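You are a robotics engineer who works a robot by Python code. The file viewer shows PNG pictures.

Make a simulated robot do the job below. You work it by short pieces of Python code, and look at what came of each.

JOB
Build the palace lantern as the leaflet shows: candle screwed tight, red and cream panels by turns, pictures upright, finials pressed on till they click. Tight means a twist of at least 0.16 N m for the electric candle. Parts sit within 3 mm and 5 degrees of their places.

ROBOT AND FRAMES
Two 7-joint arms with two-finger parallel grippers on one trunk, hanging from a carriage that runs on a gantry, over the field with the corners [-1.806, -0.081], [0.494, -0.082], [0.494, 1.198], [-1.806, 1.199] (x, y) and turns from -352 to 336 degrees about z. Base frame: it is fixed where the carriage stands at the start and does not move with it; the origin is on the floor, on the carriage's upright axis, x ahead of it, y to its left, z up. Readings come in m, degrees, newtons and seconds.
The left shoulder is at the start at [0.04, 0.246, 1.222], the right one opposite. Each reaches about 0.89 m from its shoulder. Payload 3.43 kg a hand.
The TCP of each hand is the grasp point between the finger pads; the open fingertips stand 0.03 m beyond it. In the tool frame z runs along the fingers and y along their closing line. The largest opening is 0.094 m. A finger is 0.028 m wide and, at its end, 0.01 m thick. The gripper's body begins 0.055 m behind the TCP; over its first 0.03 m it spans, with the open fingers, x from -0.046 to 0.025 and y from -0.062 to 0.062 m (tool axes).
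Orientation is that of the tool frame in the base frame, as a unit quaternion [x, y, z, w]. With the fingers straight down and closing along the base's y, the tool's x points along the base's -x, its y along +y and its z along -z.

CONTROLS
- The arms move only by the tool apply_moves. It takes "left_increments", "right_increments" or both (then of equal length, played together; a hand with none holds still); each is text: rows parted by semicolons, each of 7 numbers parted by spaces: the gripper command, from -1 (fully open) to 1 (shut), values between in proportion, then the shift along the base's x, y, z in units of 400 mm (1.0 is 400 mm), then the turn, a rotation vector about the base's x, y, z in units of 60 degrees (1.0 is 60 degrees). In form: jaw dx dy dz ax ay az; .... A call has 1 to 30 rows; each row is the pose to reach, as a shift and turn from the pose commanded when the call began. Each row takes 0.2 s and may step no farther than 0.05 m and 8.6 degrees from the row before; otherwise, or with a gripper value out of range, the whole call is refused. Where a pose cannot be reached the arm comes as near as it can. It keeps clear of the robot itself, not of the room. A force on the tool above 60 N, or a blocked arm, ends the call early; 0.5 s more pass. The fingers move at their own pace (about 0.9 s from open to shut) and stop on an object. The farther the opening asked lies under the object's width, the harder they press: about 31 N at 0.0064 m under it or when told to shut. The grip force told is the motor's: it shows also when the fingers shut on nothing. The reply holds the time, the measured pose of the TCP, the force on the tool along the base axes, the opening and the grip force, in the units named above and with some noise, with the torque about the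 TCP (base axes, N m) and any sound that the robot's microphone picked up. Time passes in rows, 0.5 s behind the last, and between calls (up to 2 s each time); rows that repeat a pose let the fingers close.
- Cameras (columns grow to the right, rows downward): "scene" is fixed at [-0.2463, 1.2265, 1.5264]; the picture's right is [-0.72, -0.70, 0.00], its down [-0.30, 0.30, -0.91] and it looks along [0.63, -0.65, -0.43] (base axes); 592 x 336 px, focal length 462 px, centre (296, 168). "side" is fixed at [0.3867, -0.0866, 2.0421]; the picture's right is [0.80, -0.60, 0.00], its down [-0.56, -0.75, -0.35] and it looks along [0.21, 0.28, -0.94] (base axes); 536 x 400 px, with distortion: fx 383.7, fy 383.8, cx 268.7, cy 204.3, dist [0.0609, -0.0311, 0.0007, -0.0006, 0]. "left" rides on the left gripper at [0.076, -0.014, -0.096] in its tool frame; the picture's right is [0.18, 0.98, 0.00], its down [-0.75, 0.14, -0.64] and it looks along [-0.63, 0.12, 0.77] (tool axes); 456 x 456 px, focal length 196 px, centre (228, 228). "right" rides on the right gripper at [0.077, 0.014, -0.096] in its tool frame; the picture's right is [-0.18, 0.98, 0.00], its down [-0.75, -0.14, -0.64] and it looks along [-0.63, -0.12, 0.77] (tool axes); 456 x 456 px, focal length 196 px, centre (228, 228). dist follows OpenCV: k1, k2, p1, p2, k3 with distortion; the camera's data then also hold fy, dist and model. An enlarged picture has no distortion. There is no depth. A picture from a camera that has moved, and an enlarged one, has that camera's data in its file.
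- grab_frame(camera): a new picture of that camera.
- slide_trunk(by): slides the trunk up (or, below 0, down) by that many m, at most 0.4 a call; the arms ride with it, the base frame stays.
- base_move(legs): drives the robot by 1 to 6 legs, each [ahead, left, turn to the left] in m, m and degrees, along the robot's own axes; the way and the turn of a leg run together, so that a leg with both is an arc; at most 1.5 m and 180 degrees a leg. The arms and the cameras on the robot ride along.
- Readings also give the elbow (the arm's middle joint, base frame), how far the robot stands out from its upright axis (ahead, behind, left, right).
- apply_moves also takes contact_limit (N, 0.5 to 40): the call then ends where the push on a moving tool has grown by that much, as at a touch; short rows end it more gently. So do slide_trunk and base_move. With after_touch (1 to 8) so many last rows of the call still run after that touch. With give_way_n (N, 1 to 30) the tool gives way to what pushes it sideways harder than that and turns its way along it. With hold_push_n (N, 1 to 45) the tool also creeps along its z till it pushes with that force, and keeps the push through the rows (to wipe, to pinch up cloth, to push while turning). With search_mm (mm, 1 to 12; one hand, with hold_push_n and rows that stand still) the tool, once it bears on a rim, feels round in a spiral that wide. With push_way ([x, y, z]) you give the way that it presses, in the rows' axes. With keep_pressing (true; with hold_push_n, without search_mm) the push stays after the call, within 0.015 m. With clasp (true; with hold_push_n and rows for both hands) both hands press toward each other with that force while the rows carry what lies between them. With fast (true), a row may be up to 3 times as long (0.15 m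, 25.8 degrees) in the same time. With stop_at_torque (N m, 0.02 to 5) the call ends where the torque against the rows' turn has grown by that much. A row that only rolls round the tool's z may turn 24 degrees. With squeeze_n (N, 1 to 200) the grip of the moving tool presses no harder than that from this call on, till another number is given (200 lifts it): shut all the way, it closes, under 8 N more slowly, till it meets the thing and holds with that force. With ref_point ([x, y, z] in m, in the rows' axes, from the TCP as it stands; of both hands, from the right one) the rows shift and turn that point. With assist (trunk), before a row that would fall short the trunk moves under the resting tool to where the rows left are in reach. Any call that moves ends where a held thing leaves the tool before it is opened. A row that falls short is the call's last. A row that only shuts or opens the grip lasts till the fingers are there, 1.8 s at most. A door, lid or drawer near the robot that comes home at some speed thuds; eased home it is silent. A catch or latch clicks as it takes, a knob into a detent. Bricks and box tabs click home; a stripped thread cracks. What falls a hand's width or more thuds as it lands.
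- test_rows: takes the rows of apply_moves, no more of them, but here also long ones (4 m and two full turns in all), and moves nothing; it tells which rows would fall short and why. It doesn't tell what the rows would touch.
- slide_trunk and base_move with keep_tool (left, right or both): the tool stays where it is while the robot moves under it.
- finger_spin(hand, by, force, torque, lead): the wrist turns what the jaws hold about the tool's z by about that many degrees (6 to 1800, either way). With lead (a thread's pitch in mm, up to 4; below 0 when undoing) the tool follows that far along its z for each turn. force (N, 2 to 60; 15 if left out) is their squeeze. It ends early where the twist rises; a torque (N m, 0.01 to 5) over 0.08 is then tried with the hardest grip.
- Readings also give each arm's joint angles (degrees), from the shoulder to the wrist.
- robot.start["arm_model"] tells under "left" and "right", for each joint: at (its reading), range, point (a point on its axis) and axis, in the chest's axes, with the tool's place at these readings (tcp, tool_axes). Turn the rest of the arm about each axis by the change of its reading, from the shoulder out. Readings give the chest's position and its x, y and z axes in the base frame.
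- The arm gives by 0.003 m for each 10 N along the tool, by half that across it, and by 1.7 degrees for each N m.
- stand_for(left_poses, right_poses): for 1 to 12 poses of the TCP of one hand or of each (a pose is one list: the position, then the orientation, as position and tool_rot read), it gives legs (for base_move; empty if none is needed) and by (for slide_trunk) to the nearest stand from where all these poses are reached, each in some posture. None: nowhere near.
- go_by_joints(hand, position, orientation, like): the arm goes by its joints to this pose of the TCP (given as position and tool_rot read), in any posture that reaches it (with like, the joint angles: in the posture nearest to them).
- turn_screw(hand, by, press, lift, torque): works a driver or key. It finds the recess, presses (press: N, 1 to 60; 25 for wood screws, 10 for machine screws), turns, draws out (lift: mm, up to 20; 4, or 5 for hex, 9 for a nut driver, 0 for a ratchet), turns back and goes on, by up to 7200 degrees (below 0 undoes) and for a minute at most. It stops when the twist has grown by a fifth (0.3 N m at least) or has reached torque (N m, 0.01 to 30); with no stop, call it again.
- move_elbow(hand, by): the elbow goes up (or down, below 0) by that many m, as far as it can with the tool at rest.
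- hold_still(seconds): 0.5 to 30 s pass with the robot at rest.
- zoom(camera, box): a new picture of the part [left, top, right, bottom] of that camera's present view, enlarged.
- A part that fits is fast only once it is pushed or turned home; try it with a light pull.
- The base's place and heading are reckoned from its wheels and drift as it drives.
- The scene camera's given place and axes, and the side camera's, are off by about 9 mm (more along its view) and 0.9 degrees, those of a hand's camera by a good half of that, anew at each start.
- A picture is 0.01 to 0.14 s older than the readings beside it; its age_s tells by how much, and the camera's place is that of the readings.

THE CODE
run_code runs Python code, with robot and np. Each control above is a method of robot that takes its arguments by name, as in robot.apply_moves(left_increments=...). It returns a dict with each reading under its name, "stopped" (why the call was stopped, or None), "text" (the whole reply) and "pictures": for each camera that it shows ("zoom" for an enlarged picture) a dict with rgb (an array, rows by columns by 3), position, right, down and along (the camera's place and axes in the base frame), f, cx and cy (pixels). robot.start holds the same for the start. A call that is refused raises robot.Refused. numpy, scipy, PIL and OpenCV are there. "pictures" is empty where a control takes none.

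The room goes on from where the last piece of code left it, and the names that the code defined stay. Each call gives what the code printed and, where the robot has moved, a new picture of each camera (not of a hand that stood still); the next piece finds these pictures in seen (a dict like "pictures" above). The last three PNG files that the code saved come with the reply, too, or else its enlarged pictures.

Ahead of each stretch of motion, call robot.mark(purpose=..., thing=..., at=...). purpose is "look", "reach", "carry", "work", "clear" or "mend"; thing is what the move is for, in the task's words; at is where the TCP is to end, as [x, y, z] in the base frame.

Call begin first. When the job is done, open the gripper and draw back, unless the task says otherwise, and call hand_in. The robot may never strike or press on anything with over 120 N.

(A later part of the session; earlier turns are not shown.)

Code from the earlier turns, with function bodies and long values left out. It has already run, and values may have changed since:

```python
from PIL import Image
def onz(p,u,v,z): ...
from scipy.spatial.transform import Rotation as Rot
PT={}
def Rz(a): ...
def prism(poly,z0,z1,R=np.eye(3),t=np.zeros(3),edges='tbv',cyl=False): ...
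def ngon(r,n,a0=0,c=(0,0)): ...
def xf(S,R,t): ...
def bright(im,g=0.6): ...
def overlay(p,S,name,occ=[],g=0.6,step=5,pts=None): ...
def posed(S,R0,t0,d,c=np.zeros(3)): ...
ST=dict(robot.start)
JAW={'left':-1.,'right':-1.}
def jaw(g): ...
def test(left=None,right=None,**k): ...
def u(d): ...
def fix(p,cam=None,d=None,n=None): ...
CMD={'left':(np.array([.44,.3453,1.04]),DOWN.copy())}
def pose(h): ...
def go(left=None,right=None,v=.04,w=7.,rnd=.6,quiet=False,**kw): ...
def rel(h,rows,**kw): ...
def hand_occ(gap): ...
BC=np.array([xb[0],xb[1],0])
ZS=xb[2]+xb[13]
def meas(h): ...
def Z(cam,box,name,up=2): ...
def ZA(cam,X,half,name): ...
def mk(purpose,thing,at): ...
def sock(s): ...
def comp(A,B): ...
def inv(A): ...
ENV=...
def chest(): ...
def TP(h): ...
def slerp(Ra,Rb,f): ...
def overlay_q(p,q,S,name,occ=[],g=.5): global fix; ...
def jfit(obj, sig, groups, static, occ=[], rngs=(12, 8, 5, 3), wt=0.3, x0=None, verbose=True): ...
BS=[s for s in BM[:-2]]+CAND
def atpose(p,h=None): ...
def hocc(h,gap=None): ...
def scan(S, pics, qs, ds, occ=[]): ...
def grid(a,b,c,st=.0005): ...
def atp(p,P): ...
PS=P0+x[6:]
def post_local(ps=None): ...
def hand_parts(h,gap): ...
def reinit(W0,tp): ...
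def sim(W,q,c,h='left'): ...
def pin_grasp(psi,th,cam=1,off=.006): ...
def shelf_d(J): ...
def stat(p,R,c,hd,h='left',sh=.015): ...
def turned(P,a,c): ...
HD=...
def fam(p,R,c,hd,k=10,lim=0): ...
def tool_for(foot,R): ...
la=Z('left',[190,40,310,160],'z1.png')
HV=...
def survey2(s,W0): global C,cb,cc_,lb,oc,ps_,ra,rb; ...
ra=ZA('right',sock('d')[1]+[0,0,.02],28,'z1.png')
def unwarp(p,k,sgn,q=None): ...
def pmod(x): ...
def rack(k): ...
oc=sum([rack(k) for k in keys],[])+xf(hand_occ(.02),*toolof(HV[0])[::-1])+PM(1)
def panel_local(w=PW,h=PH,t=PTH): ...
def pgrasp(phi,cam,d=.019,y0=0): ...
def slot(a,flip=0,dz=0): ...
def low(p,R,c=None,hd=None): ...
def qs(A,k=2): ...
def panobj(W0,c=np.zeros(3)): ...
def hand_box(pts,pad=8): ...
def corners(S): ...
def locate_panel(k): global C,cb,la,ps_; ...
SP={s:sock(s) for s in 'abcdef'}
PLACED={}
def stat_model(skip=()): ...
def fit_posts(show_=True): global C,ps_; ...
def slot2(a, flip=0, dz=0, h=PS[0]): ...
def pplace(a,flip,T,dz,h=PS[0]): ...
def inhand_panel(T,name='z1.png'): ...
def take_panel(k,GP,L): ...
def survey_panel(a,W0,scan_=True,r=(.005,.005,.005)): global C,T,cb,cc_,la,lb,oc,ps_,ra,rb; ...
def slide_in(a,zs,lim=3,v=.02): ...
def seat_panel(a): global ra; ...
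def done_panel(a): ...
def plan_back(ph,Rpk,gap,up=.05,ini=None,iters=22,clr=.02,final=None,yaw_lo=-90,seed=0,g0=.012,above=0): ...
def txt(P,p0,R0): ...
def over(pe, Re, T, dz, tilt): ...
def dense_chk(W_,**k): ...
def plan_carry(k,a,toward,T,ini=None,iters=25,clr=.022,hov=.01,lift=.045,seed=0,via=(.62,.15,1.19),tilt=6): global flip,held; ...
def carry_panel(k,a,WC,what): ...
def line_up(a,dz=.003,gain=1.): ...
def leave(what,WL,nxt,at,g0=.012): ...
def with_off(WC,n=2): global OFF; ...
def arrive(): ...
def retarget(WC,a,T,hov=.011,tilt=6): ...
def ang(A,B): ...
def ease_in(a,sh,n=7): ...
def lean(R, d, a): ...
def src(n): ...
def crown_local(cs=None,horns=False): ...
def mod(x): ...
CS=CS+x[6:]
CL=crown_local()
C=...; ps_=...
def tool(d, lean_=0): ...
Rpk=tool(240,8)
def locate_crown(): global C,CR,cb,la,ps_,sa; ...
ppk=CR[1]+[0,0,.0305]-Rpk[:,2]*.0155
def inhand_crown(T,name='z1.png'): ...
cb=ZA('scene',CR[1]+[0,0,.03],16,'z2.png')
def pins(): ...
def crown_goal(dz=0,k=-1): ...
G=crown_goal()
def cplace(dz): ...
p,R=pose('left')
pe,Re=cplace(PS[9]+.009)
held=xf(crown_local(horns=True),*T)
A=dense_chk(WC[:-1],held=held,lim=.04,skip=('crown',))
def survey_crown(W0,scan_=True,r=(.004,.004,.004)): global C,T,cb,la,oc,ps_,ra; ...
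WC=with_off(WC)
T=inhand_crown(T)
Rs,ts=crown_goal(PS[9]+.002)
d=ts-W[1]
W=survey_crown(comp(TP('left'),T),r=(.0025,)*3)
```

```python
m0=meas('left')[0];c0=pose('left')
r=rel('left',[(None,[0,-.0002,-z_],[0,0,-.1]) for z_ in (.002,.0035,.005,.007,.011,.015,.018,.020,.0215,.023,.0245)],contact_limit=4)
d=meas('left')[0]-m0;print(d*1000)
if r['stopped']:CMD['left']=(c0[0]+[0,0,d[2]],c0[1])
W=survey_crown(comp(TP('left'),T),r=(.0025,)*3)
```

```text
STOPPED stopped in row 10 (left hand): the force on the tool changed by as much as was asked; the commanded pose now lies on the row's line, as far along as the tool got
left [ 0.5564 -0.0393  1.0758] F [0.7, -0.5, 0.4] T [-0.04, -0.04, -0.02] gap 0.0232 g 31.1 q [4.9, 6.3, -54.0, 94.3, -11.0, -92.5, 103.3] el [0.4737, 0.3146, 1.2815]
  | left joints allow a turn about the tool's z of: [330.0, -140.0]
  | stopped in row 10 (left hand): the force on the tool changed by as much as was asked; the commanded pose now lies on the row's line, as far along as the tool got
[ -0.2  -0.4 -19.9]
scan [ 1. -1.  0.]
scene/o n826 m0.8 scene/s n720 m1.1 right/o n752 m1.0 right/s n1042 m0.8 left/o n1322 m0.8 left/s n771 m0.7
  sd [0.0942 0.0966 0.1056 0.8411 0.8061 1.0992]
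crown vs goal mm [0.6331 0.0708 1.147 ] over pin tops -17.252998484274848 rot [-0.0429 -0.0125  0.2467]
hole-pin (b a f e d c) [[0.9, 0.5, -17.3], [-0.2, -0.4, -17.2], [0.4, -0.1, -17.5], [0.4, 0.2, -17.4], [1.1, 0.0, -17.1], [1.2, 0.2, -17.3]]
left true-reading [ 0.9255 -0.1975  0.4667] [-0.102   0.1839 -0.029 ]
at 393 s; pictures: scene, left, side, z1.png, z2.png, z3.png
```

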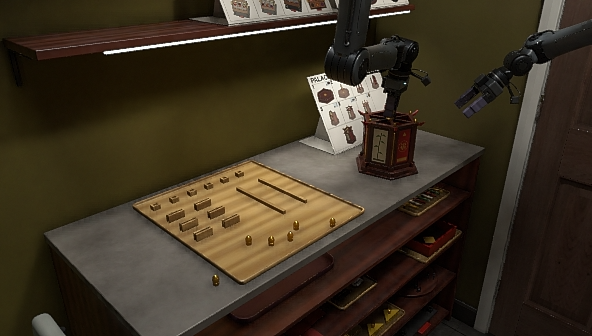

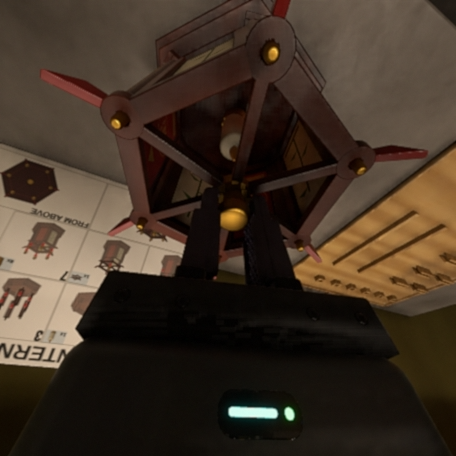

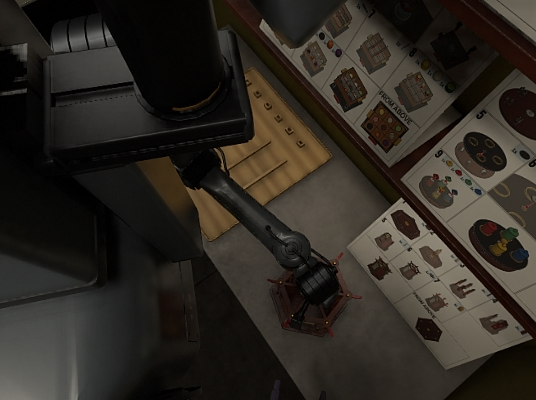

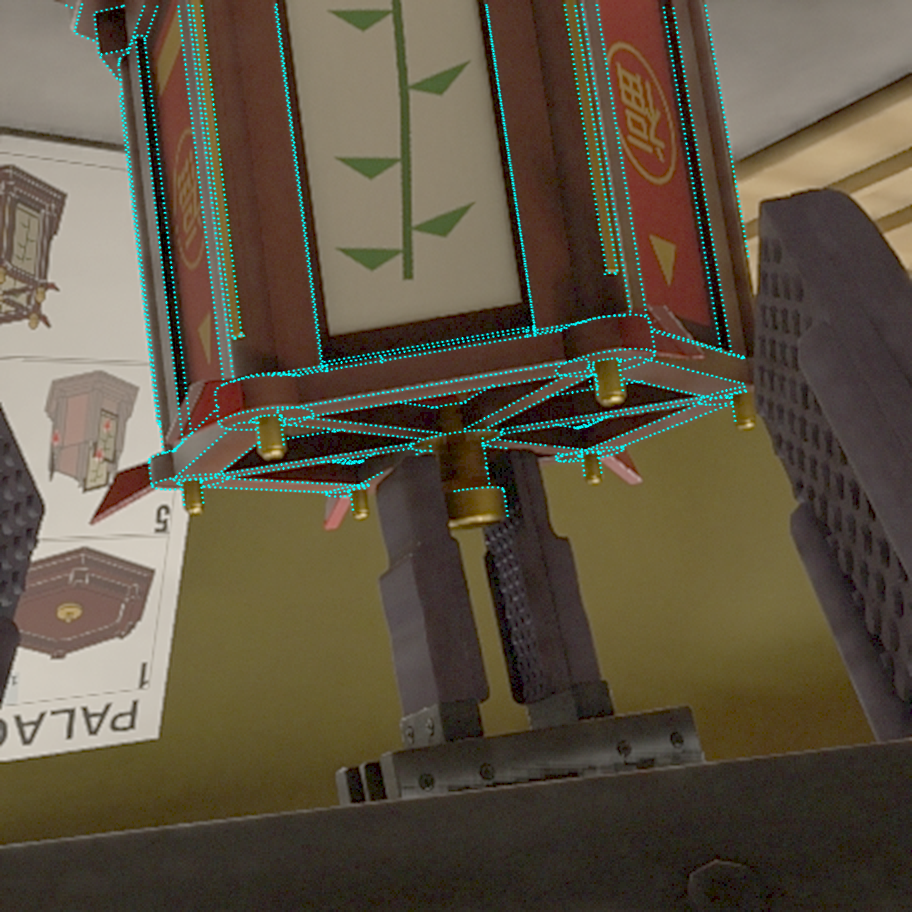

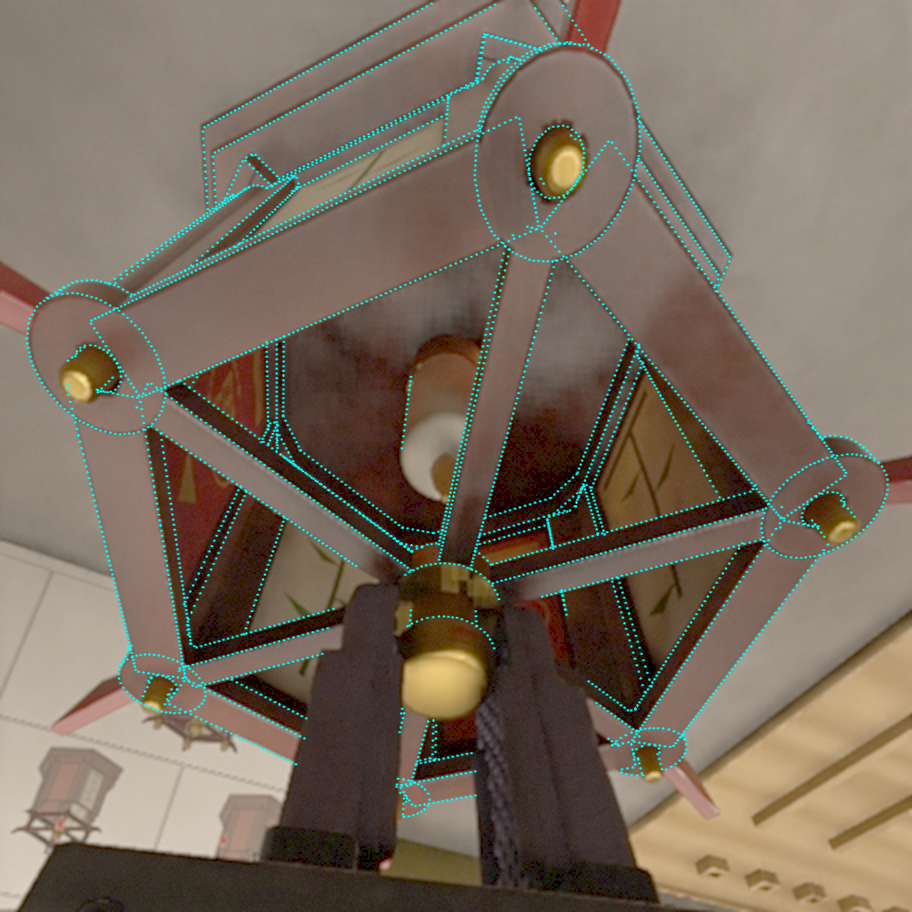

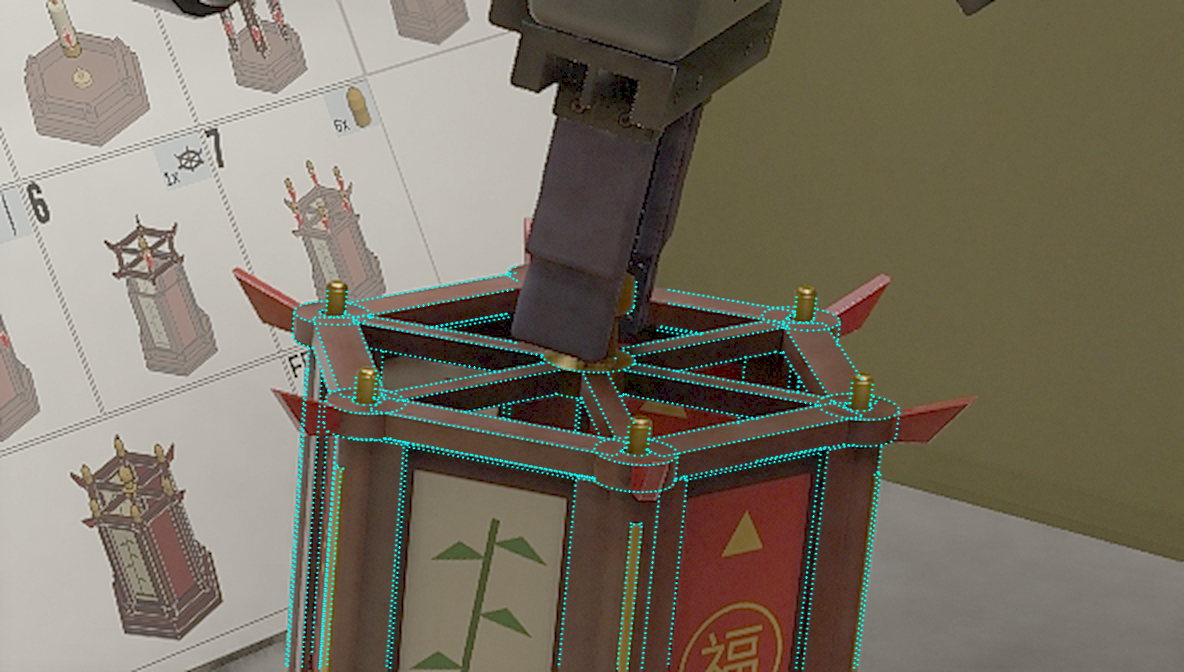

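```python
CR=W;ENV['crown']=xf(crown_local(horns=True),*CR)
FZ={k_:ZA('scene',PT[k_]-[0,0,.012],7,'z1.png') for k_ in ['F1','F2','F3','F4','F5','F6']}
ims=[bright(FZ[k_]['rgb'],.6)[:,250:934] for k_ in FZ];print(ims[0].shape)
Image.fromarray(np.vstack([np.hstack(ims[:3]),np.hstack(ims[3:])])).resize((1368,896)).save('z1.png')
Image.fromarray(bright(HV[3]['rgb'],.6)).save('z2.png')
a3=Z('right',[95,225,150,280],'z3.png') if False else None
```

```text
(672, 684, 3)
at 393 s; pictures: z1.png, z2.png
```

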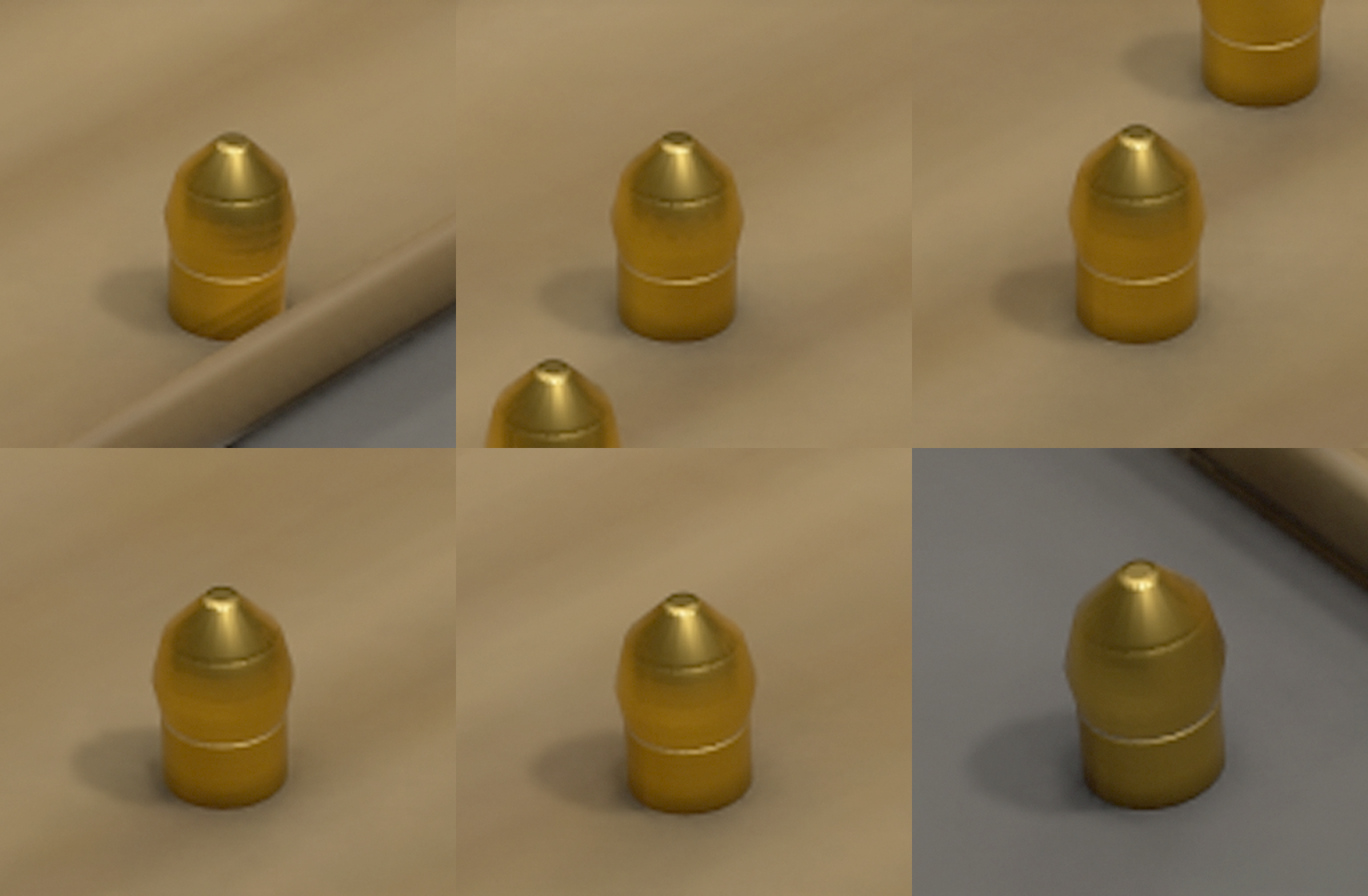

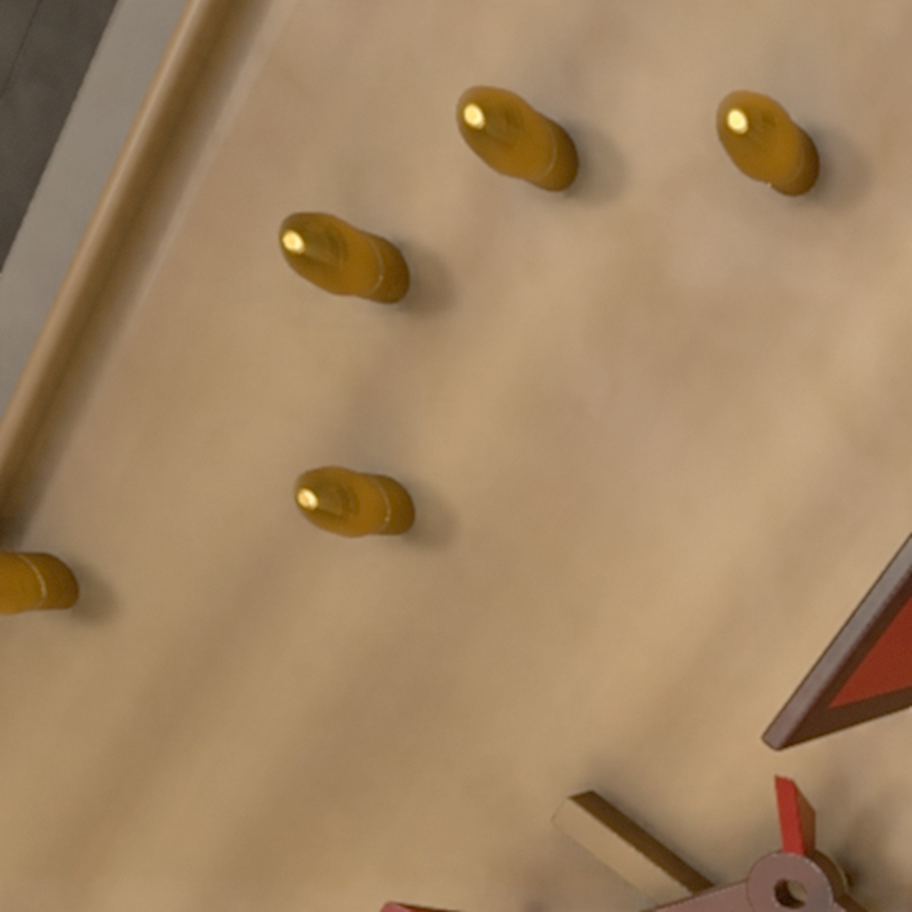

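```python
FS=np.array([.0074,.009,.0082,.015,.0066,.0205,.002,.026]) # r0,z1,r2,z2,r3,z3,r4,z4
def frus(r0,z0,r1,z1,e='v',n=24):return dict(B=np.c_[ngon(r0,n),np.full(n,z0)],T=np.c_[ngon(r1,n),np.full(n,z1)],e=e,cyl=True)
def fin_local(fs=None):
    r0,z1,r2,z2,r3,z3,r4,z4=FS if fs is None else fs
    return [frus(r0,0,r0,z1,'bv'),frus(r0-.0002,z1,r2,z2),frus(r2,z2,r3,z3),frus(r3,z3,r4,z4,'vt')]
FP={k_:(np.eye(3),np.r_[PT[k_][:2],.8633 if k_!='F6' else .860]) for k_ in FZ}
# first place each on its floor from its tip in the scene zoom
tips={'F1':(231,139),'F2':(677-456,138),'F3':(1137-912,131),'F4':(221,594-448),'F5':(681-456,600-448),'F6':(1138-912,569-448)}
for k_ in FZ:
    uv=np.array(tips[k_])*1.5+[250,0];X=onz(fix(FZ[k_]),*uv,FP[k_][1][2]+.026);print(k_,X.round(4));FP[k_]=(np.eye(3),X-[0,0,.026])
ks=['F2','F3','F4','F5','F6']
def mod(x):
    L_=fin_local(FS+x[:8]);return sum([xf(L_,np.eye(3),FP[k_][1]+np.r_[x[8+2*i:10+2*i],0]) for i,k_ in enumerate(ks)],[])
x,C,ps_=jfit(mod,[.0006,.0005,.0006,.001,.0006,.001,.0004,.001]+[.001]*10,[([FZ[k_] for k_ in ks],.0001,.00005)],[],[],rngs=(14,10,7,5,4))
FS=FS+x[:8];print(FS*1000)
for i,k_ in enumerate(ks):FP[k_]=(np.eye(3),FP[k_][1]+np.r_[x[8+2*i:10+2*i],0]);print(k_,FP[k_][1])
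FL=fin_local()
ims=[]
for k_ in FZ:
    overlay(FZ[k_],xf(FL,*FP[k_]),'z1.png',g=.6);ims.append(np.array(Image.open('z1.png'))[:,250:934])
Image.fromarray(np.vstack([np.hstack(ims[:3]),np.hstack(ims[3:])])).resize((1368,896)).save('z1.png')
```

```text
F1 [0.429  0.3975 0.8893]
F2 [0.4873 0.4777 0.8893]
F3 [0.4611 0.5254 0.8893]
F4 [0.4795 0.5747 0.8893]
F5 [0.5223 0.613  0.8893]
F6 [0.4554 0.7638 0.886 ]
scene/o n152 m0.6 scene/o n214 m0.5 scene/o n162 m0.9 scene/o n114 m1.0 scene/o n123 m0.9
  sd [0.0189 0.5    0.045  1.     0.07   1.     0.0322 0.0467 0.1715 0.1738 0.1668 0.1664 0.1702 0.1618 0.1794 0.1595 0.1629 0.137 ]
[ 7.4235  9.      7.4666 15.      6.3356 20.5     1.6709 25.1601]
F2 [0.4881 0.4768 0.8633]
F3 [0.4617 0.5247 0.8633]
F4 [0.4804 0.5739 0.8633]
F5 [0.5232 0.6123 0.8633]
F6 [0.4562 0.7633 0.86  ]
at 393 s; pictures: z1.png
```

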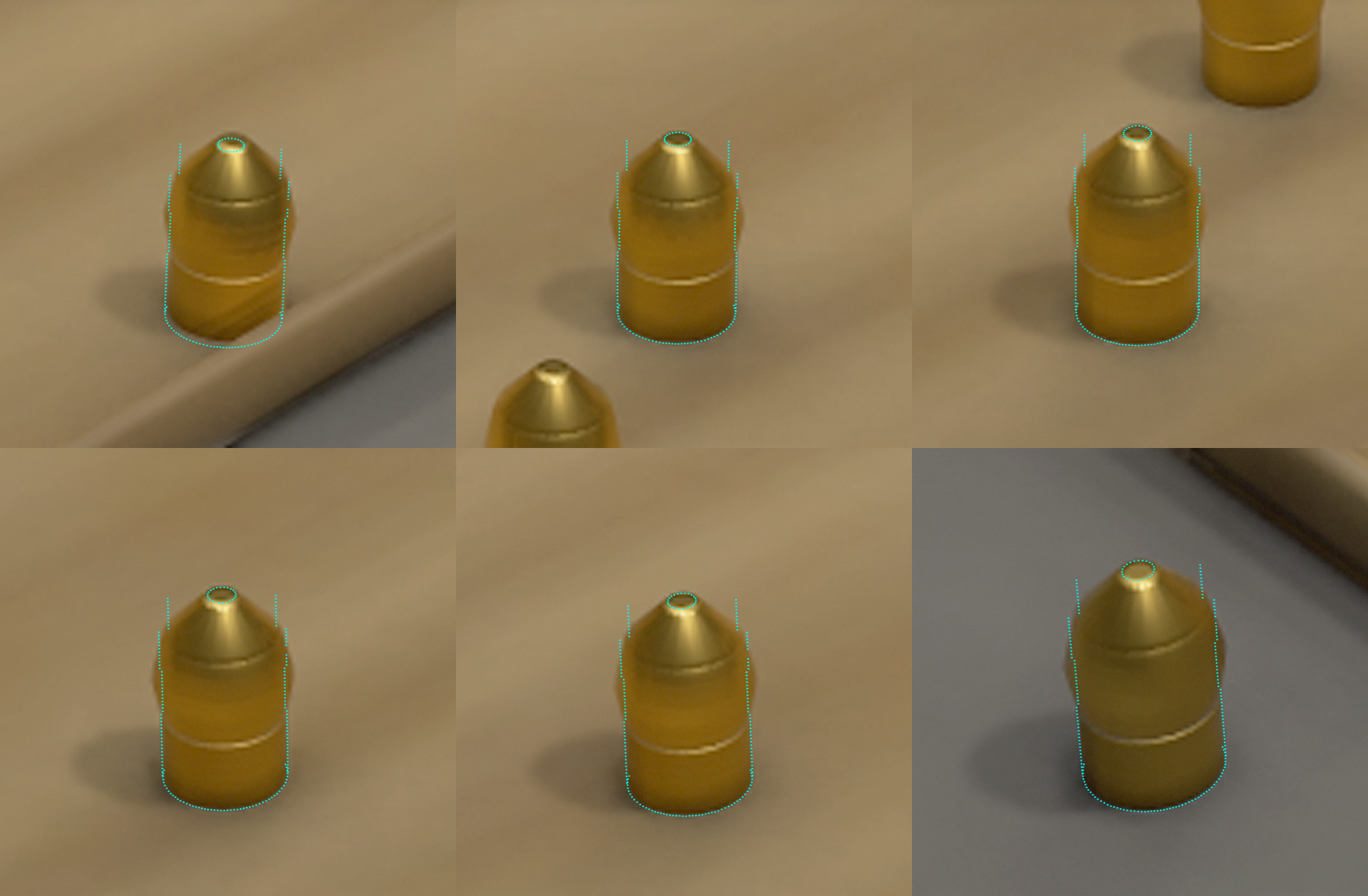

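```python
def segs(S,o):
    E=[]
    for s in S:
        B,T_=s['B'],s['T'];n=len(B)
        for i in range(n):
            j=(i+1)%n
            if 't' in s['e']:E.append((T_[i],T_[j]))
            if 'b' in s['e']:E.append((B[i],B[j]))
            if 'v' in s['e'] and not s['cyl']:E.append((B[i],T_[i]))
        if s['cyl'] and 'v' in s['e']:
            cb_,ct=B.mean(0),T_.mean(0);r0=np.linalg.norm(B[0]-cb_);r1=np.linalg.norm(T_[0]-ct);h=np.linalg.norm(ct-cb_);ax=(ct-cb_)/h
            w=o-cb_;oz=w@ax;w=w-ax*oz;d=np.linalg.norm(w);w/=d;u_=np.cross(ax,w);c=(r0-(r0-r1)*oz/h)/d
            if abs(c)>.97 and abs(r0-r1)>1e-5:E+=[((cb_+ct)/2,(cb_+ct)/2+ax*1e-5)]*2;continue   # no outline: hidden inside
            c=min(c,1);sn=np.sqrt(1-c*c)
            for sg in(1,-1):off=c*w+sg*sn*u_;E.append((cb_+r0*off,ct+r1*off))
    return np.array(E)
FS=np.array([.0074,.008,.0082,.014,.0066,.0195,.0017,.0252])
def fin_local(fs=None):
    r0,z1,r2,z2,r3,z3,r4,z4=FS if fs is None else fs
    return [frus(r0,0,r0,z1,'bv'),frus(r0-.0004,z1,r2,z2),frus(r2,z2,r3,z3),frus(r3,z3,r4,z4,'vt')]
x,C,ps_=jfit(mod,[.0004,.0005,.0004,.001,.0006,.001,.0004,.0005]+[.001]*10,[([FZ[k_] for k_ in ks],.0001,.00005)],[],[],rngs=(10,7,5,4,4))
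FS=FS+x[:8];print(FS*1000)
for i,k_ in enumerate(ks):FP[k_]=(np.eye(3),FP[k_][1]+np.r_[x[8+2*i:10+2*i],0]);print(k_,FP[k_][1])
FL=fin_local();FP['F1']=(np.eye(3),np.array([.4297,.3965,.8633]))
ims=[]
for k_ in FZ:
    overlay(FZ[k_],xf(FL,*FP[k_]),'z1.png',g=.6);ims.append(np.array(Image.open('z1.png'))[:,250:934]);ENV[k_]=[xf([prism(ngon(.0083,10),0,.0255)],*FP[k_])[0]]
Image.fromarray(np.vstack([np.hstack(ims[:3]),np.hstack(ims[3:])])).resize((1368,896)).save('z1.png')
print([ (s['B'].min(0).round(4),s['T'].max(0).round(4)) for s in ENV['rim']])
cb=ZA('scene',FP['F1'][1]+[0,0,.01],16,'z2.png');overlay(cb,ENV['rim'],'z2.png',g=.5)
```

```text
scene/o n160 m0.4 scene/o n216 m0.5 scene/o n169 m0.6 scene/o n116 m0.6 scene/o n123 m0.6
  sd [0.0217 0.3215 0.0434 0.2079 0.088  0.1576 0.0302 0.0458 0.1708 0.1736 0.1653 0.1654 0.1687 0.1606 0.1771 0.158  0.1616 0.1363]
[ 7.4067  6.939   8.315  13.8962  6.9022 19.6898  1.6715 25.1717]
F2 [0.4882 0.4767 0.8633]
F3 [0.4619 0.5246 0.8633]
F4 [0.4805 0.5738 0.8633]
F5 [0.5233 0.6121 0.8633]
F6 [0.4563 0.7632 0.86  ]
[(array([0.904, 0.271, 0.86 ]), array([0.911, 0.728, 0.871])), (array([0.415, 0.271, 0.86 ]), array([0.9135, 0.278 , 0.871 ])), (array([0.415, 0.271, 0.86 ]), array([0.4225, 0.728 , 0.871 ])), (array([0.415, 0.721, 0.86 ]), array([0.9135, 0.728 , 0.871 ]))]
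at 393 s; pictures: z1.png, z2.png
```

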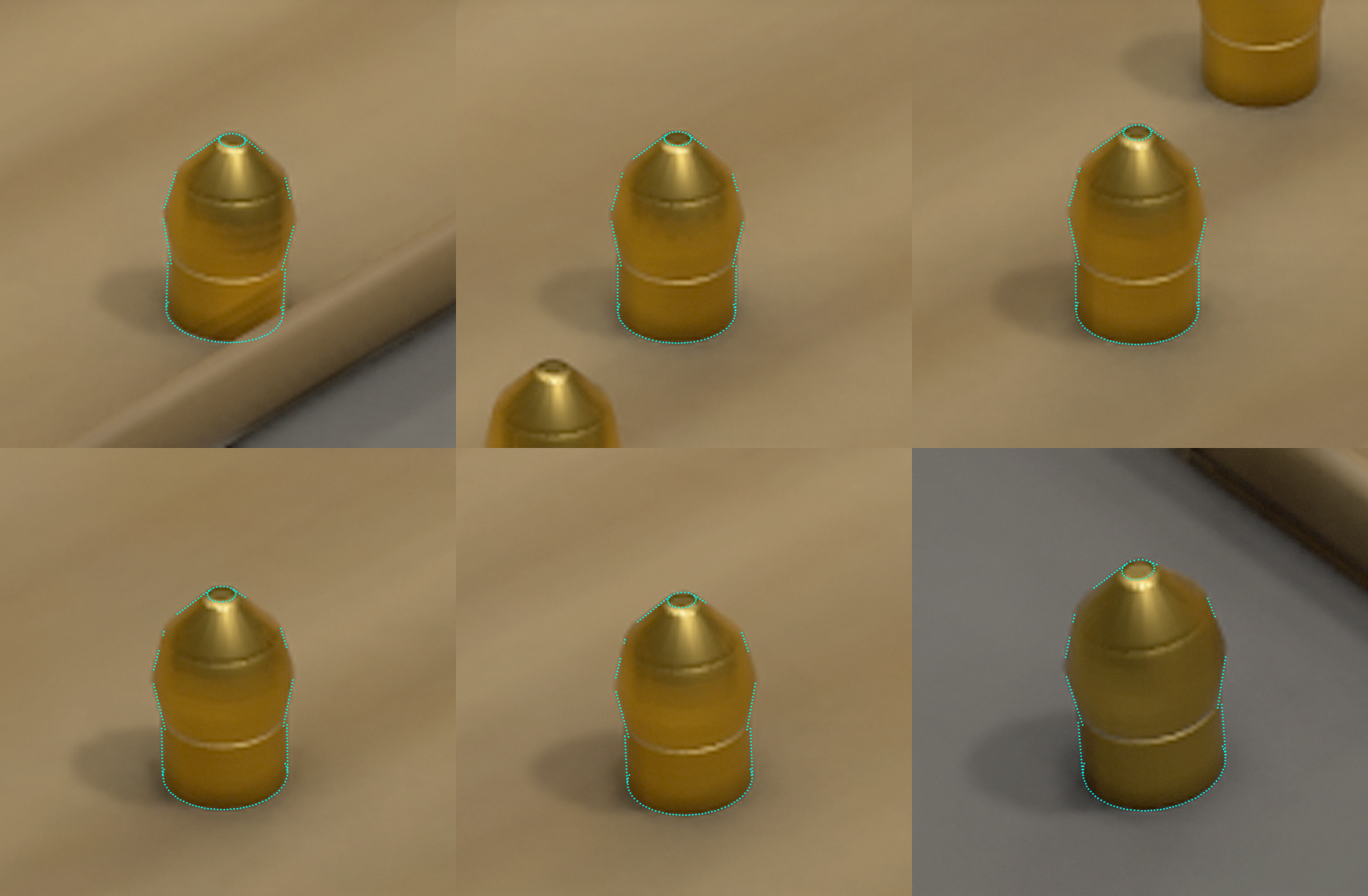

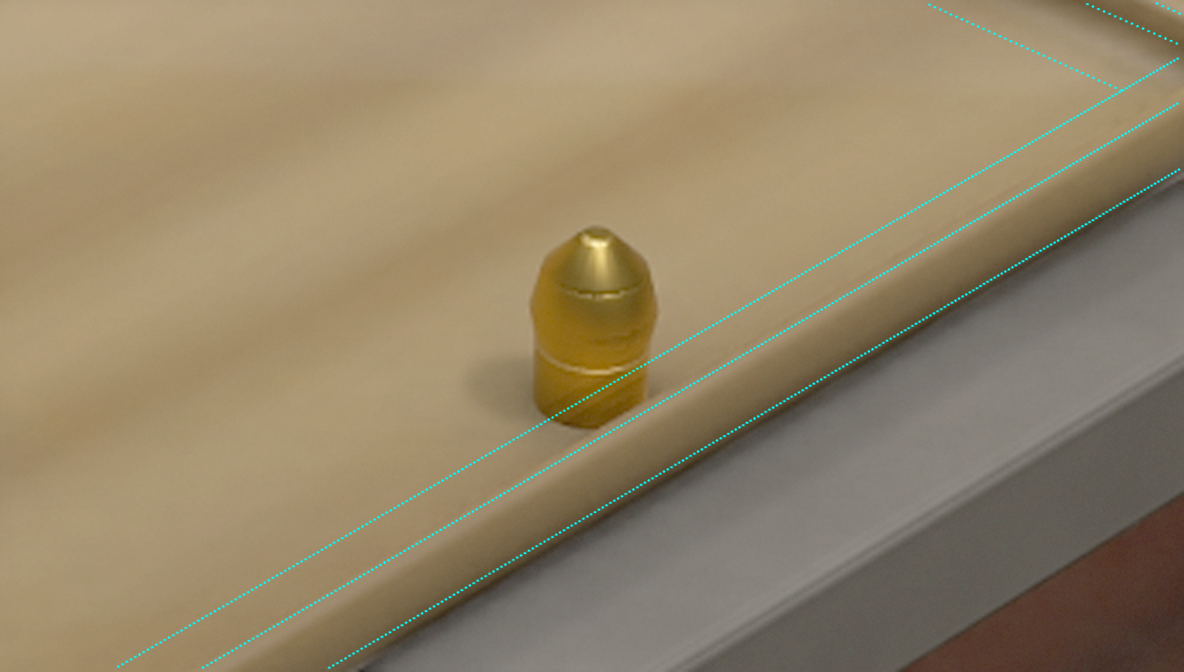

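```python
def fpose(foot,d,l,tip=.005,xo=0):
    R=tool(d,l);eq=foot+[0,0,.014];return eq-R[:,2]*(.03-(.014-tip))-R[:,0]*xo,R
print('chest',chest(),ST['left_joint angles'])
ZT=CR[1][2]+CS[0]
PIN={s:np.r_[p_[:2],ZT] for s,p_ in zip('bafedc',pins())}
for k_ in FP:
    print(k_,'vertical',end=' ');fam(*fpose(FP[k_][1],240,0),chest(),HD,k=7,lim=5)
for s,ds_ in dict(b=(193,),a=(253,233),f=(133,),e=(193,),d=(253,233,83),c=(133,)).items():
    for d in ds_:
        for l in (0,8,-8):print(s,d,l,low(*fpose(PIN[s],d,l)).round())
```

```text
chest [0.284  0.117  1.6199] [4.9, 6.3, -54.0, 94.3, -11.0, -92.5, 103.3]
F1 vertical    9 [  29.   45. -138.   90.   10.  -39. -159.] el [0.61 0.48 1.39] shelf 58
   43 [   7.   54. -104.   91.    6.  -37. -180.] el [0.55 0.55 1.4 ] shelf 122
   41 [-25.  51. -59.  91.   1. -36. 156.] el [0.45 0.58 1.4 ] shelf 221
   22 [-44.  36. -27.  91.  -5. -36. 132.] el [0.35 0.57 1.4 ] shelf 303
   16 [-50.  18.  -5.  90. -10. -38. 108.] el [0.26 0.51 1.39] shelf 322
   17 [-49.  -1.  14.  90. -13. -41.  84.] el [0.21 0.42 1.38] shelf 325
   5 [-43. -18.  32.  90. -14. -45.  60.] el [0.2  0.33 1.36] shelf 325
F2 vertical    6 [  32.   53. -141.   85.   12.  -26. -162.] el [0.62 0.52 1.42] shelf 51
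   53 [-13.  61. -73.  85.  -2. -24. 168.] el [0.51 0.59 1.43] shelf 158
   23 [-43.  43. -20.  85. -16. -27. 138.] el [0.39 0.59 1.41] shelf 244
   19 [-47.  20.  10.  84. -25. -35. 108.] el [0.29 0.52 1.38] shelf 266
   21 [-40.  -2.  34.  84. -28. -45.  78.] el [0.25 0.41 1.34] shelf 279
   6 [-28. -17.  56.  84. -23. -53.  48.] el [0.27 0.32 1.32] shelf 279
   5 [ 36.  -5. 142.  84.  27. -48. -81.] el [0.58 0.23 1.33] shelf 91
F3 vertical    7 [  25.   55. -140.   81.   19.  -23. -165.] el [0.6  0.53 1.42] shelf 73
   41 [-25.  61. -63.  82.   1. -18. 162.] el [0.48 0.61 1.44] shelf 189
   16 [-50.  37.  -7.  81. -18. -23. 126.] el [0.34 0.58 1.42] shelf 270
   20 [-46.   9.  27.  80. -31. -35.  90.] el [0.25 0.48 1.37] shelf 297
   13 [-33. -10.  55.  80. -32. -47.  57.] el [0.26 0.36 1.33] shelf 299
   8 [ 18. -15. 121.  81.  15. -59. -48.] el [0.48 0.23 1.3 ] shelf 195
   6 [ 30.  -0. 141.  80.  30. -51. -84.] el [0.57 0.27 1.31] shelf 105
F4 vertical    8 [  23.   58. -139.   75.   20.  -15. -165.] el [0.59 0.55 1.43] shelf 80
   27 [-39.  56. -37.  76.  -8. -11. 150.] el [0.44 0.61 1.45] shelf 226
   19 [-47.  22.  20.  73. -33. -26. 102.] el [0.3  0.53 1.39] shelf 266
   18 [-29.  -5.  63.  73. -36. -49.  54.] el [0.29 0.39 1.31] shelf 285
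   9 [ -7. -14.  93.  75. -15. -61.   6.] el [0.37 0.29 1.29] shelf 285
   14 [ 12.  -9. 114.  75.  15. -61. -42.] el [0.47 0.27 1.29] shelf 207
   6 [ 28.   8. 141.  73.  36. -48. -90.] el [0.58 0.32 1.32] shelf 96
F5 vertical    6 [  25.   59. -141.   68.   20.   -7. -162.] el [0.6  0.55 1.43] shelf 76
   31 [-35.  58. -36.  68. -13.  -5. 150.] el [0.46 0.61 1.44] shelf 191
   25 [-41.  27.  22.  64. -38. -24. 102.] el [0.34 0.54 1.38] shelf 226
   26 [-24.   3.  64.  65. -37. -50.  54.] el [0.33 0.42 1.31] shelf 254
   17 [ -6.  -6.  90.  68. -12. -62.   6.] el [0.39 0.34 1.28] shelf 254
   21 [ 11.  -2. 109.  67.  21. -60. -42.] el [0.48 0.31 1.28] shelf 190
   7 [ 28.  16. 140.  64.  41. -42. -93.] el [0.59 0.37 1.33] shelf 82
F6 vertical    14 [ -19.   45. -100.   16.   28.   23. -165.] el [0.44 0.56 1.37] shelf 235
   25 [-23.  50. -72.  27.  10.  25. 168.] el [0.45 0.58 1.39] shelf 225
   25 [-29.  47. -40.  27. -12.  25. 138.] el [0.44 0.58 1.39] shelf 236
   15 [-25.  43. -20.  17. -27.  23. 114.] el [0.44 0.56 1.37] shelf 229
   25 [-14.  23. 105.  27. -12. -52.  -9.] el [0.42 0.5  1.33] shelf 252
   26 [ -7.  24. 118.  28.   7. -53. -36.] el [0.45 0.49 1.33] shelf 225
   8 [ -6.  34. 139.  17.  27. -41. -66.] el [0.46 0.53 1.35] shelf 208
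b 193 0 [  1.  -1. -32.  90.  -1. -92.  72.]
b 193 8 [  5.   6. -45.  92.   2. -90.  81.]
b 193 -8 [  0.  -8. -23.  88.   2. -95.  60.]
a 253 0 [-10.   7. -34. 104.  -2. -92. 135.]
a 253 8 [ -3.  10. -44. 101.   2. -98. 141.]
a 253 -8 [-18.   0. -24. 107.   2. -86. 120.]
a 233 0 [-10.   7. -35. 104.  -0. -92. 114.]
a 233 8 [ -3.  12. -46. 102.  -1. -96. 126.]
a 233 -8 [-17.  -2. -23. 106.   1. -89.  99.]
f 133 0 [ -9.  11. -50. 106.  -1. -92.  30.]
f 133 8 [ -5.  19. -59. 109.  -0. -84.  39.]
f 133 -8 [-10.   5. -45. 102.  -1. -99.  24.]
e 193 0 [ -1.   1. -57.  94.  -0. -92.  96.]
e 193 8 [  7.   4. -69.  93.  -1. -94. 108.]
e 193 -8 [ -7.  -4. -46.  94.  -0. -92.  84.]
d 253 0 [  7.  -8. -51.  80.  -1. -90. 150.]
d 253 8 [ 12. -11. -55.  73.   1. -96. 153.]
d 253 -8 [  1.  -8. -45.  85.  -1. -84. 144.]
d 233 0 [  7.  -8. -51.  80.   1. -90. 129.]
d 233 8 [ 12.  -9. -58.  75.   2. -95. 135.]
d 233 -8 [  1. -10. -42.  83.   1. -86. 120.]
d 83 0 [  7.  -8. -51.  80.   1. -90. -21.]
d 83 8 [  2.  -6. -47.  85.  -1. -84. -24.]
d 83 -8 [ 11. -11. -54.  73.   0. -96. -18.]
c 133 0 [  9.  -8. -40.  78.   1. -90.  18.]
c 133 8 [  7.  -3. -44.  84.  -1. -83.  24.]
c 133 -8 [ 12. -12. -37.  71.   2. -96.  15.]
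at 393 s; pictures: none, as the robot has not moved
```

```python
PL=PS[9]-CS[0]-.001   # pin length above the crown
PINL=[frus(.003,0,.003,PL-.0009,'v',12),frus(.003,PL-.0009,.0021,PL,'t',12)]
FON={}
def body_model():
    pl=[s for i,s in enumerate(post_local()) if i!=2]
    return BS+sum([xf(pl,*SP[s]) for s in SP],[])+sum([xf(panel_local(),*PLACED[k]) for k in PLACED],[])
def top_model(skip=()):
    return xf(CL,*CR)+sum([xf(FL,*FON[s]) if s in FON else xf(PINL,np.eye(3),PIN[s]) for s in PIN if s not in skip],[])
def horns():return [xf([dict(B=np.array([[.096,-.003,0],[.11,-.003,0],[.11,.003,0],[.096,.003,0]]),T=np.array([[.096,-.003,.0095],[.122,-.003,.021],[.122,.003,.021],[.096,.003,.0095]]),e='',cyl=False)],CR[0]@Rz(np.radians(60*i)),CR[1])[0] for i in range(6)]
def fit_top():
    global C,ps_,CR
    X=np.r_[BC[:2],1.04];sa=ZA('side',X,40,'z1.png');ca=ZA('scene',X,30,'z2.png');ra=ZA('right',X,70,'z3.png');ks=list(PIN)
    def mod(x):return posed(CL,*CR,x[:6])[0]+sum([posed(FL,*FON[s],np.r_[x[6+3*i:9+3*i],0,0,0])[0] if s in FON else xf(PINL,np.eye(3),PIN[s]+x[6+3*i:9+3*i]) for i,s in enumerate(ks)],[])
    oc=hocc('right')+hocc('left')+horns()
    x,C,ps_=jfit(mod,[.0006,.0006,.0005,.003,.003,.006]+[.0006,.0006,.0004]*6,[([sa],.001,.0002),([ca],.001,.0002),([atpose(ra)],.0006,.002)],body_model(),oc,rngs=(7,5,3,3),verbose=False)
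    CR=posed([],*CR,x[:6])[1:];G=crown_goal();print('crown vs goal',((CR[1]-G[1])*1000).round(2),Rot.from_matrix(CR[0]@G[0].T).as_rotvec(degrees=True).round(2))
    for i,s in enumerate(ks):
        if s in FON:FON[s]=(FON[s][0],FON[s][1]+x[6+3*i:9+3*i])
        else:PIN[s]=PIN[s]+x[6+3*i:9+3*i]
        X_=FON[s][1] if s in FON else PIN[s];print(s,'finial' if s in FON else 'pin','off socket',((X_-sock(s)[1])[:2]*1000).round(1),'over crown %.1f'%((X_[2]-CR[1][2]-CS[0])*1000),end=' | ')
    print();CMD['right']=ps_[2];ENV['crown']=xf(CL,*CR)+horns()
    for p_,c_,n in zip((sa,ca,ra),C,('z1.png','z2.png','z3.png')):overlay_q(p_,c_[0],top_model(),n,oc+body_model(),g=.45)
ENV['crown']=xf([s for s in CL if s['e']!='t'],*CR)+horns()
def plan_to_fin(k,d,l,tip,up=.042,g0=.024,mid=None,dz=.034):
    global ppk,Rpk,T
    ppk,Rpk=fpose(FP[k][1],d,l,tip);T=comp(inv((Rpk,ppk)),FP[k]);p,R=pose('left')
    m=np.array([.55,.20,1.095]) if mid is None else np.array(mid)
    WL=[(p+[0,0,up],R,jaw(g0)),(m,slerp(R,Rpk,.45),jaw(.028)),(ppk+[.008,-.035,dz+.045],Rpk,jaw(.028)),(ppk+[0,0,dz],Rpk,jaw(.028))]
    j0=JAW['left'];JAW['left']=jaw(g0);A=dense_chk(WL+[(ppk,Rpk)],lim=.025);test(left=WL+[(ppk,Rpk)],w=7.5);JAW['left']=j0;qs(A,6);return WL
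k='F2';WL=plan_to_fin(k,180,8,.0065,g0=.036)
```

```text
left n 57 ik err 0.0002 min margin 16 q end [-42.  48. -33.  86.   2. -25.  80.] el [0.4  0.6  1.42]
   clear: fing-F2 3.8@52, fing-crown 3.8@3, fing-tray 4.6@56, fing-table 7.9@56, fing-F3 12.0@56
19 rows: every row is in reach
[[  4   6 -53  97 -11 -95 103]
 [  0  10 -50 107 -12 -98 100]
 [ -9  19 -44 116 -13 -95  96]
 [-20  27 -36 123 -14 -88  91]
 [-32  34 -27 126 -14 -78  88]
 [-39  45 -27 123  -9 -65  89]
 [-45  53 -28 118  -3 -53  87]
 [-50  56 -28 109   2 -40  85]
 [-47  53 -31  96   3 -29  82]
 [-42  48 -33  86   2 -25  80]]
at 393 s; pictures: scene, side
```

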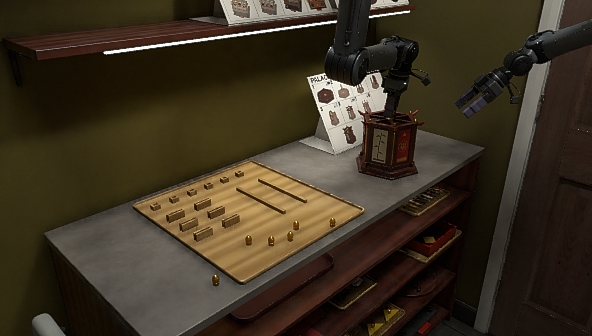

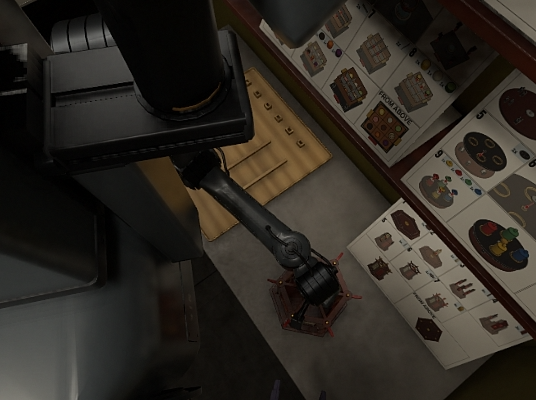

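```python
WL=plan_to_fin(k,180,8,.0065,g0=.042,up=.055,mid=[.55,.19,1.105])
def locate_fin(k):
    global la,cb,C,ps_
    gap=ST['left_finger_gap'];S=xf(FL,*FP[k]);la=Z('left',hand_box(corners(S)),'z1.png');cb=ZA('scene',FP[k][1]+[0,0,.032],14,'z2.png')
    L0=meas('left');L0=(L0[0]+[.0015,-.002,-.0005],pose('left')[1])
    q=fix(atp(la,L0));ds=grid(.006,.006,0,st=.0003);sc=scan(S,[la],[q],ds,xf(hand_occ(gap),L0[1],L0[0]));d=-ds[sc.argmax()];print('scan',d*1000);L0=(L0[0]+d,L0[1])
    oc=xf(hand_occ(gap),L0[1],L0[0])
    x,C,ps_=jfit(lambda x:xf(FL,FP[k][0],FP[k][1]+x),[.0005,.0005,.0001],[([atp(la,L0)],.001,.001),([cb],.0002,.00005)],[],oc,rngs=(12,8,5,3))
    FP[k]=(FP[k][0],FP[k][1]+x);L=ps_[0];print('finial',x*1000,'true-reading',(L[0]-meas('left')[0])*1000,Rot.from_matrix(L[1]@meas('left')[1].T).as_rotvec(degrees=True))
    overlay_q(la,C[0][0],xf(FL,*FP[k]),'z1.png',xf(hand_occ(gap),L[1],L[0]),g=.5);overlay_q(cb,C[1][0],xf(FL,*FP[k])+xf(hand_parts('left',gap)['fing'][:2],L[1],L[0]),'z2.png',[],g=.45)
    return L
def leave2(what,WL,nxt,at,g0):
    mk('clear',what,WL[0][0]);r=rel('left',[(jaw(g0),)]);assert ST['left_finger_gap']>g0-.003
    mk('reach',nxt,at);return go(left=WL,w=7.5)
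r=leave2('crown',WL,'finial',ppk,.042)
fit_top();import shutil;shutil.copy('z2.png','top_scene.png');shutil.copy('z3.png','top_right.png')
L=locate_fin(k)
```

```text
left n 57 ik err 0.0001 min margin 14 q end [-42.  47. -32.  86.   2. -25.  79.] el [0.4  0.6  1.42]
   clear: fing-F2 3.6@52, fing-tray 4.6@56, fing-table 7.9@56, fing-crown 8.2@3, fing-F3 12.0@56
19 rows: every row is in reach
[[   4    6  -53   97  -11  -95  103]
 [   1    8  -50  107  -12 -101  100]
 [  -9   18  -45  117  -13  -97   96]
 [ -20   26  -36  124  -13  -90   91]
 [ -32   33  -27  127  -13  -80   86]
 [ -39   44  -26  124   -9  -67   88]
 [ -46   52  -27  118   -3  -53   86]
 [ -50   56  -27  110    2  -41   85]
 [ -48   53  -29   96    3  -29   82]
 [ -42   47  -32   86    2  -25   79]]
left [ 0.5563 -0.0393  1.0758] F [0.7, 0.4, -0.6] T [0.04, 0.02, 0.0] gap 0.042 g 0.1 q [4.9, 6.3, -54.0, 94.3, -11.0, -92.5, 103.3] el [0.4737, 0.3146, 1.2815]
  | left joints allow a turn about the tool's z of: [330.0, -140.0]
left [0.4873 0.475  0.9324] F [0.5, -0.8, 0.0] T [-0.03, 0.03, 0.02] gap 0.0281 g 0.0 q [-48.3, 51.3, -27.9, 94.0, 1.7, -27.4, 80.6] el [0.4021, 0.6173, 1.4501]
  | left joints allow a turn about the tool's z of: [280.0, -160.0]
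  left err mm [ 0.5 -0.1 -0.7] deg [-0.11  0.09 -0.01]
crown vs goal [0.35 0.12 0.87] [-0.02 -0.02  0.22]
b pin off socket [-0.3 -0.1] over crown 0.2 | a pin off socket [0.3 0.5] over crown 0.1 | f pin off socket [0.2 0. ] over crown 0.2 | e pin off socket [ 0.1 -0. ] over crown 0.2 | d pin off socket [0.  0.3] over crown 0.3 | c pin off socket [-0.3  0.4] over crown 0.2 | 
scan [-0.9  0.3 -0. ]
left/o n95 m1.0 scene/o n71 m0.4
  sd [0.2643 0.2656 0.0966]
finial [ 0.0574 -0.0099 -0.0105] true-reading [ 0.1006 -1.8878  0.4602] [ 0.1022 -0.0783  0.0081]
at 397 s; pictures: scene, left, side, top_right.png, z1.png, z2.png
```

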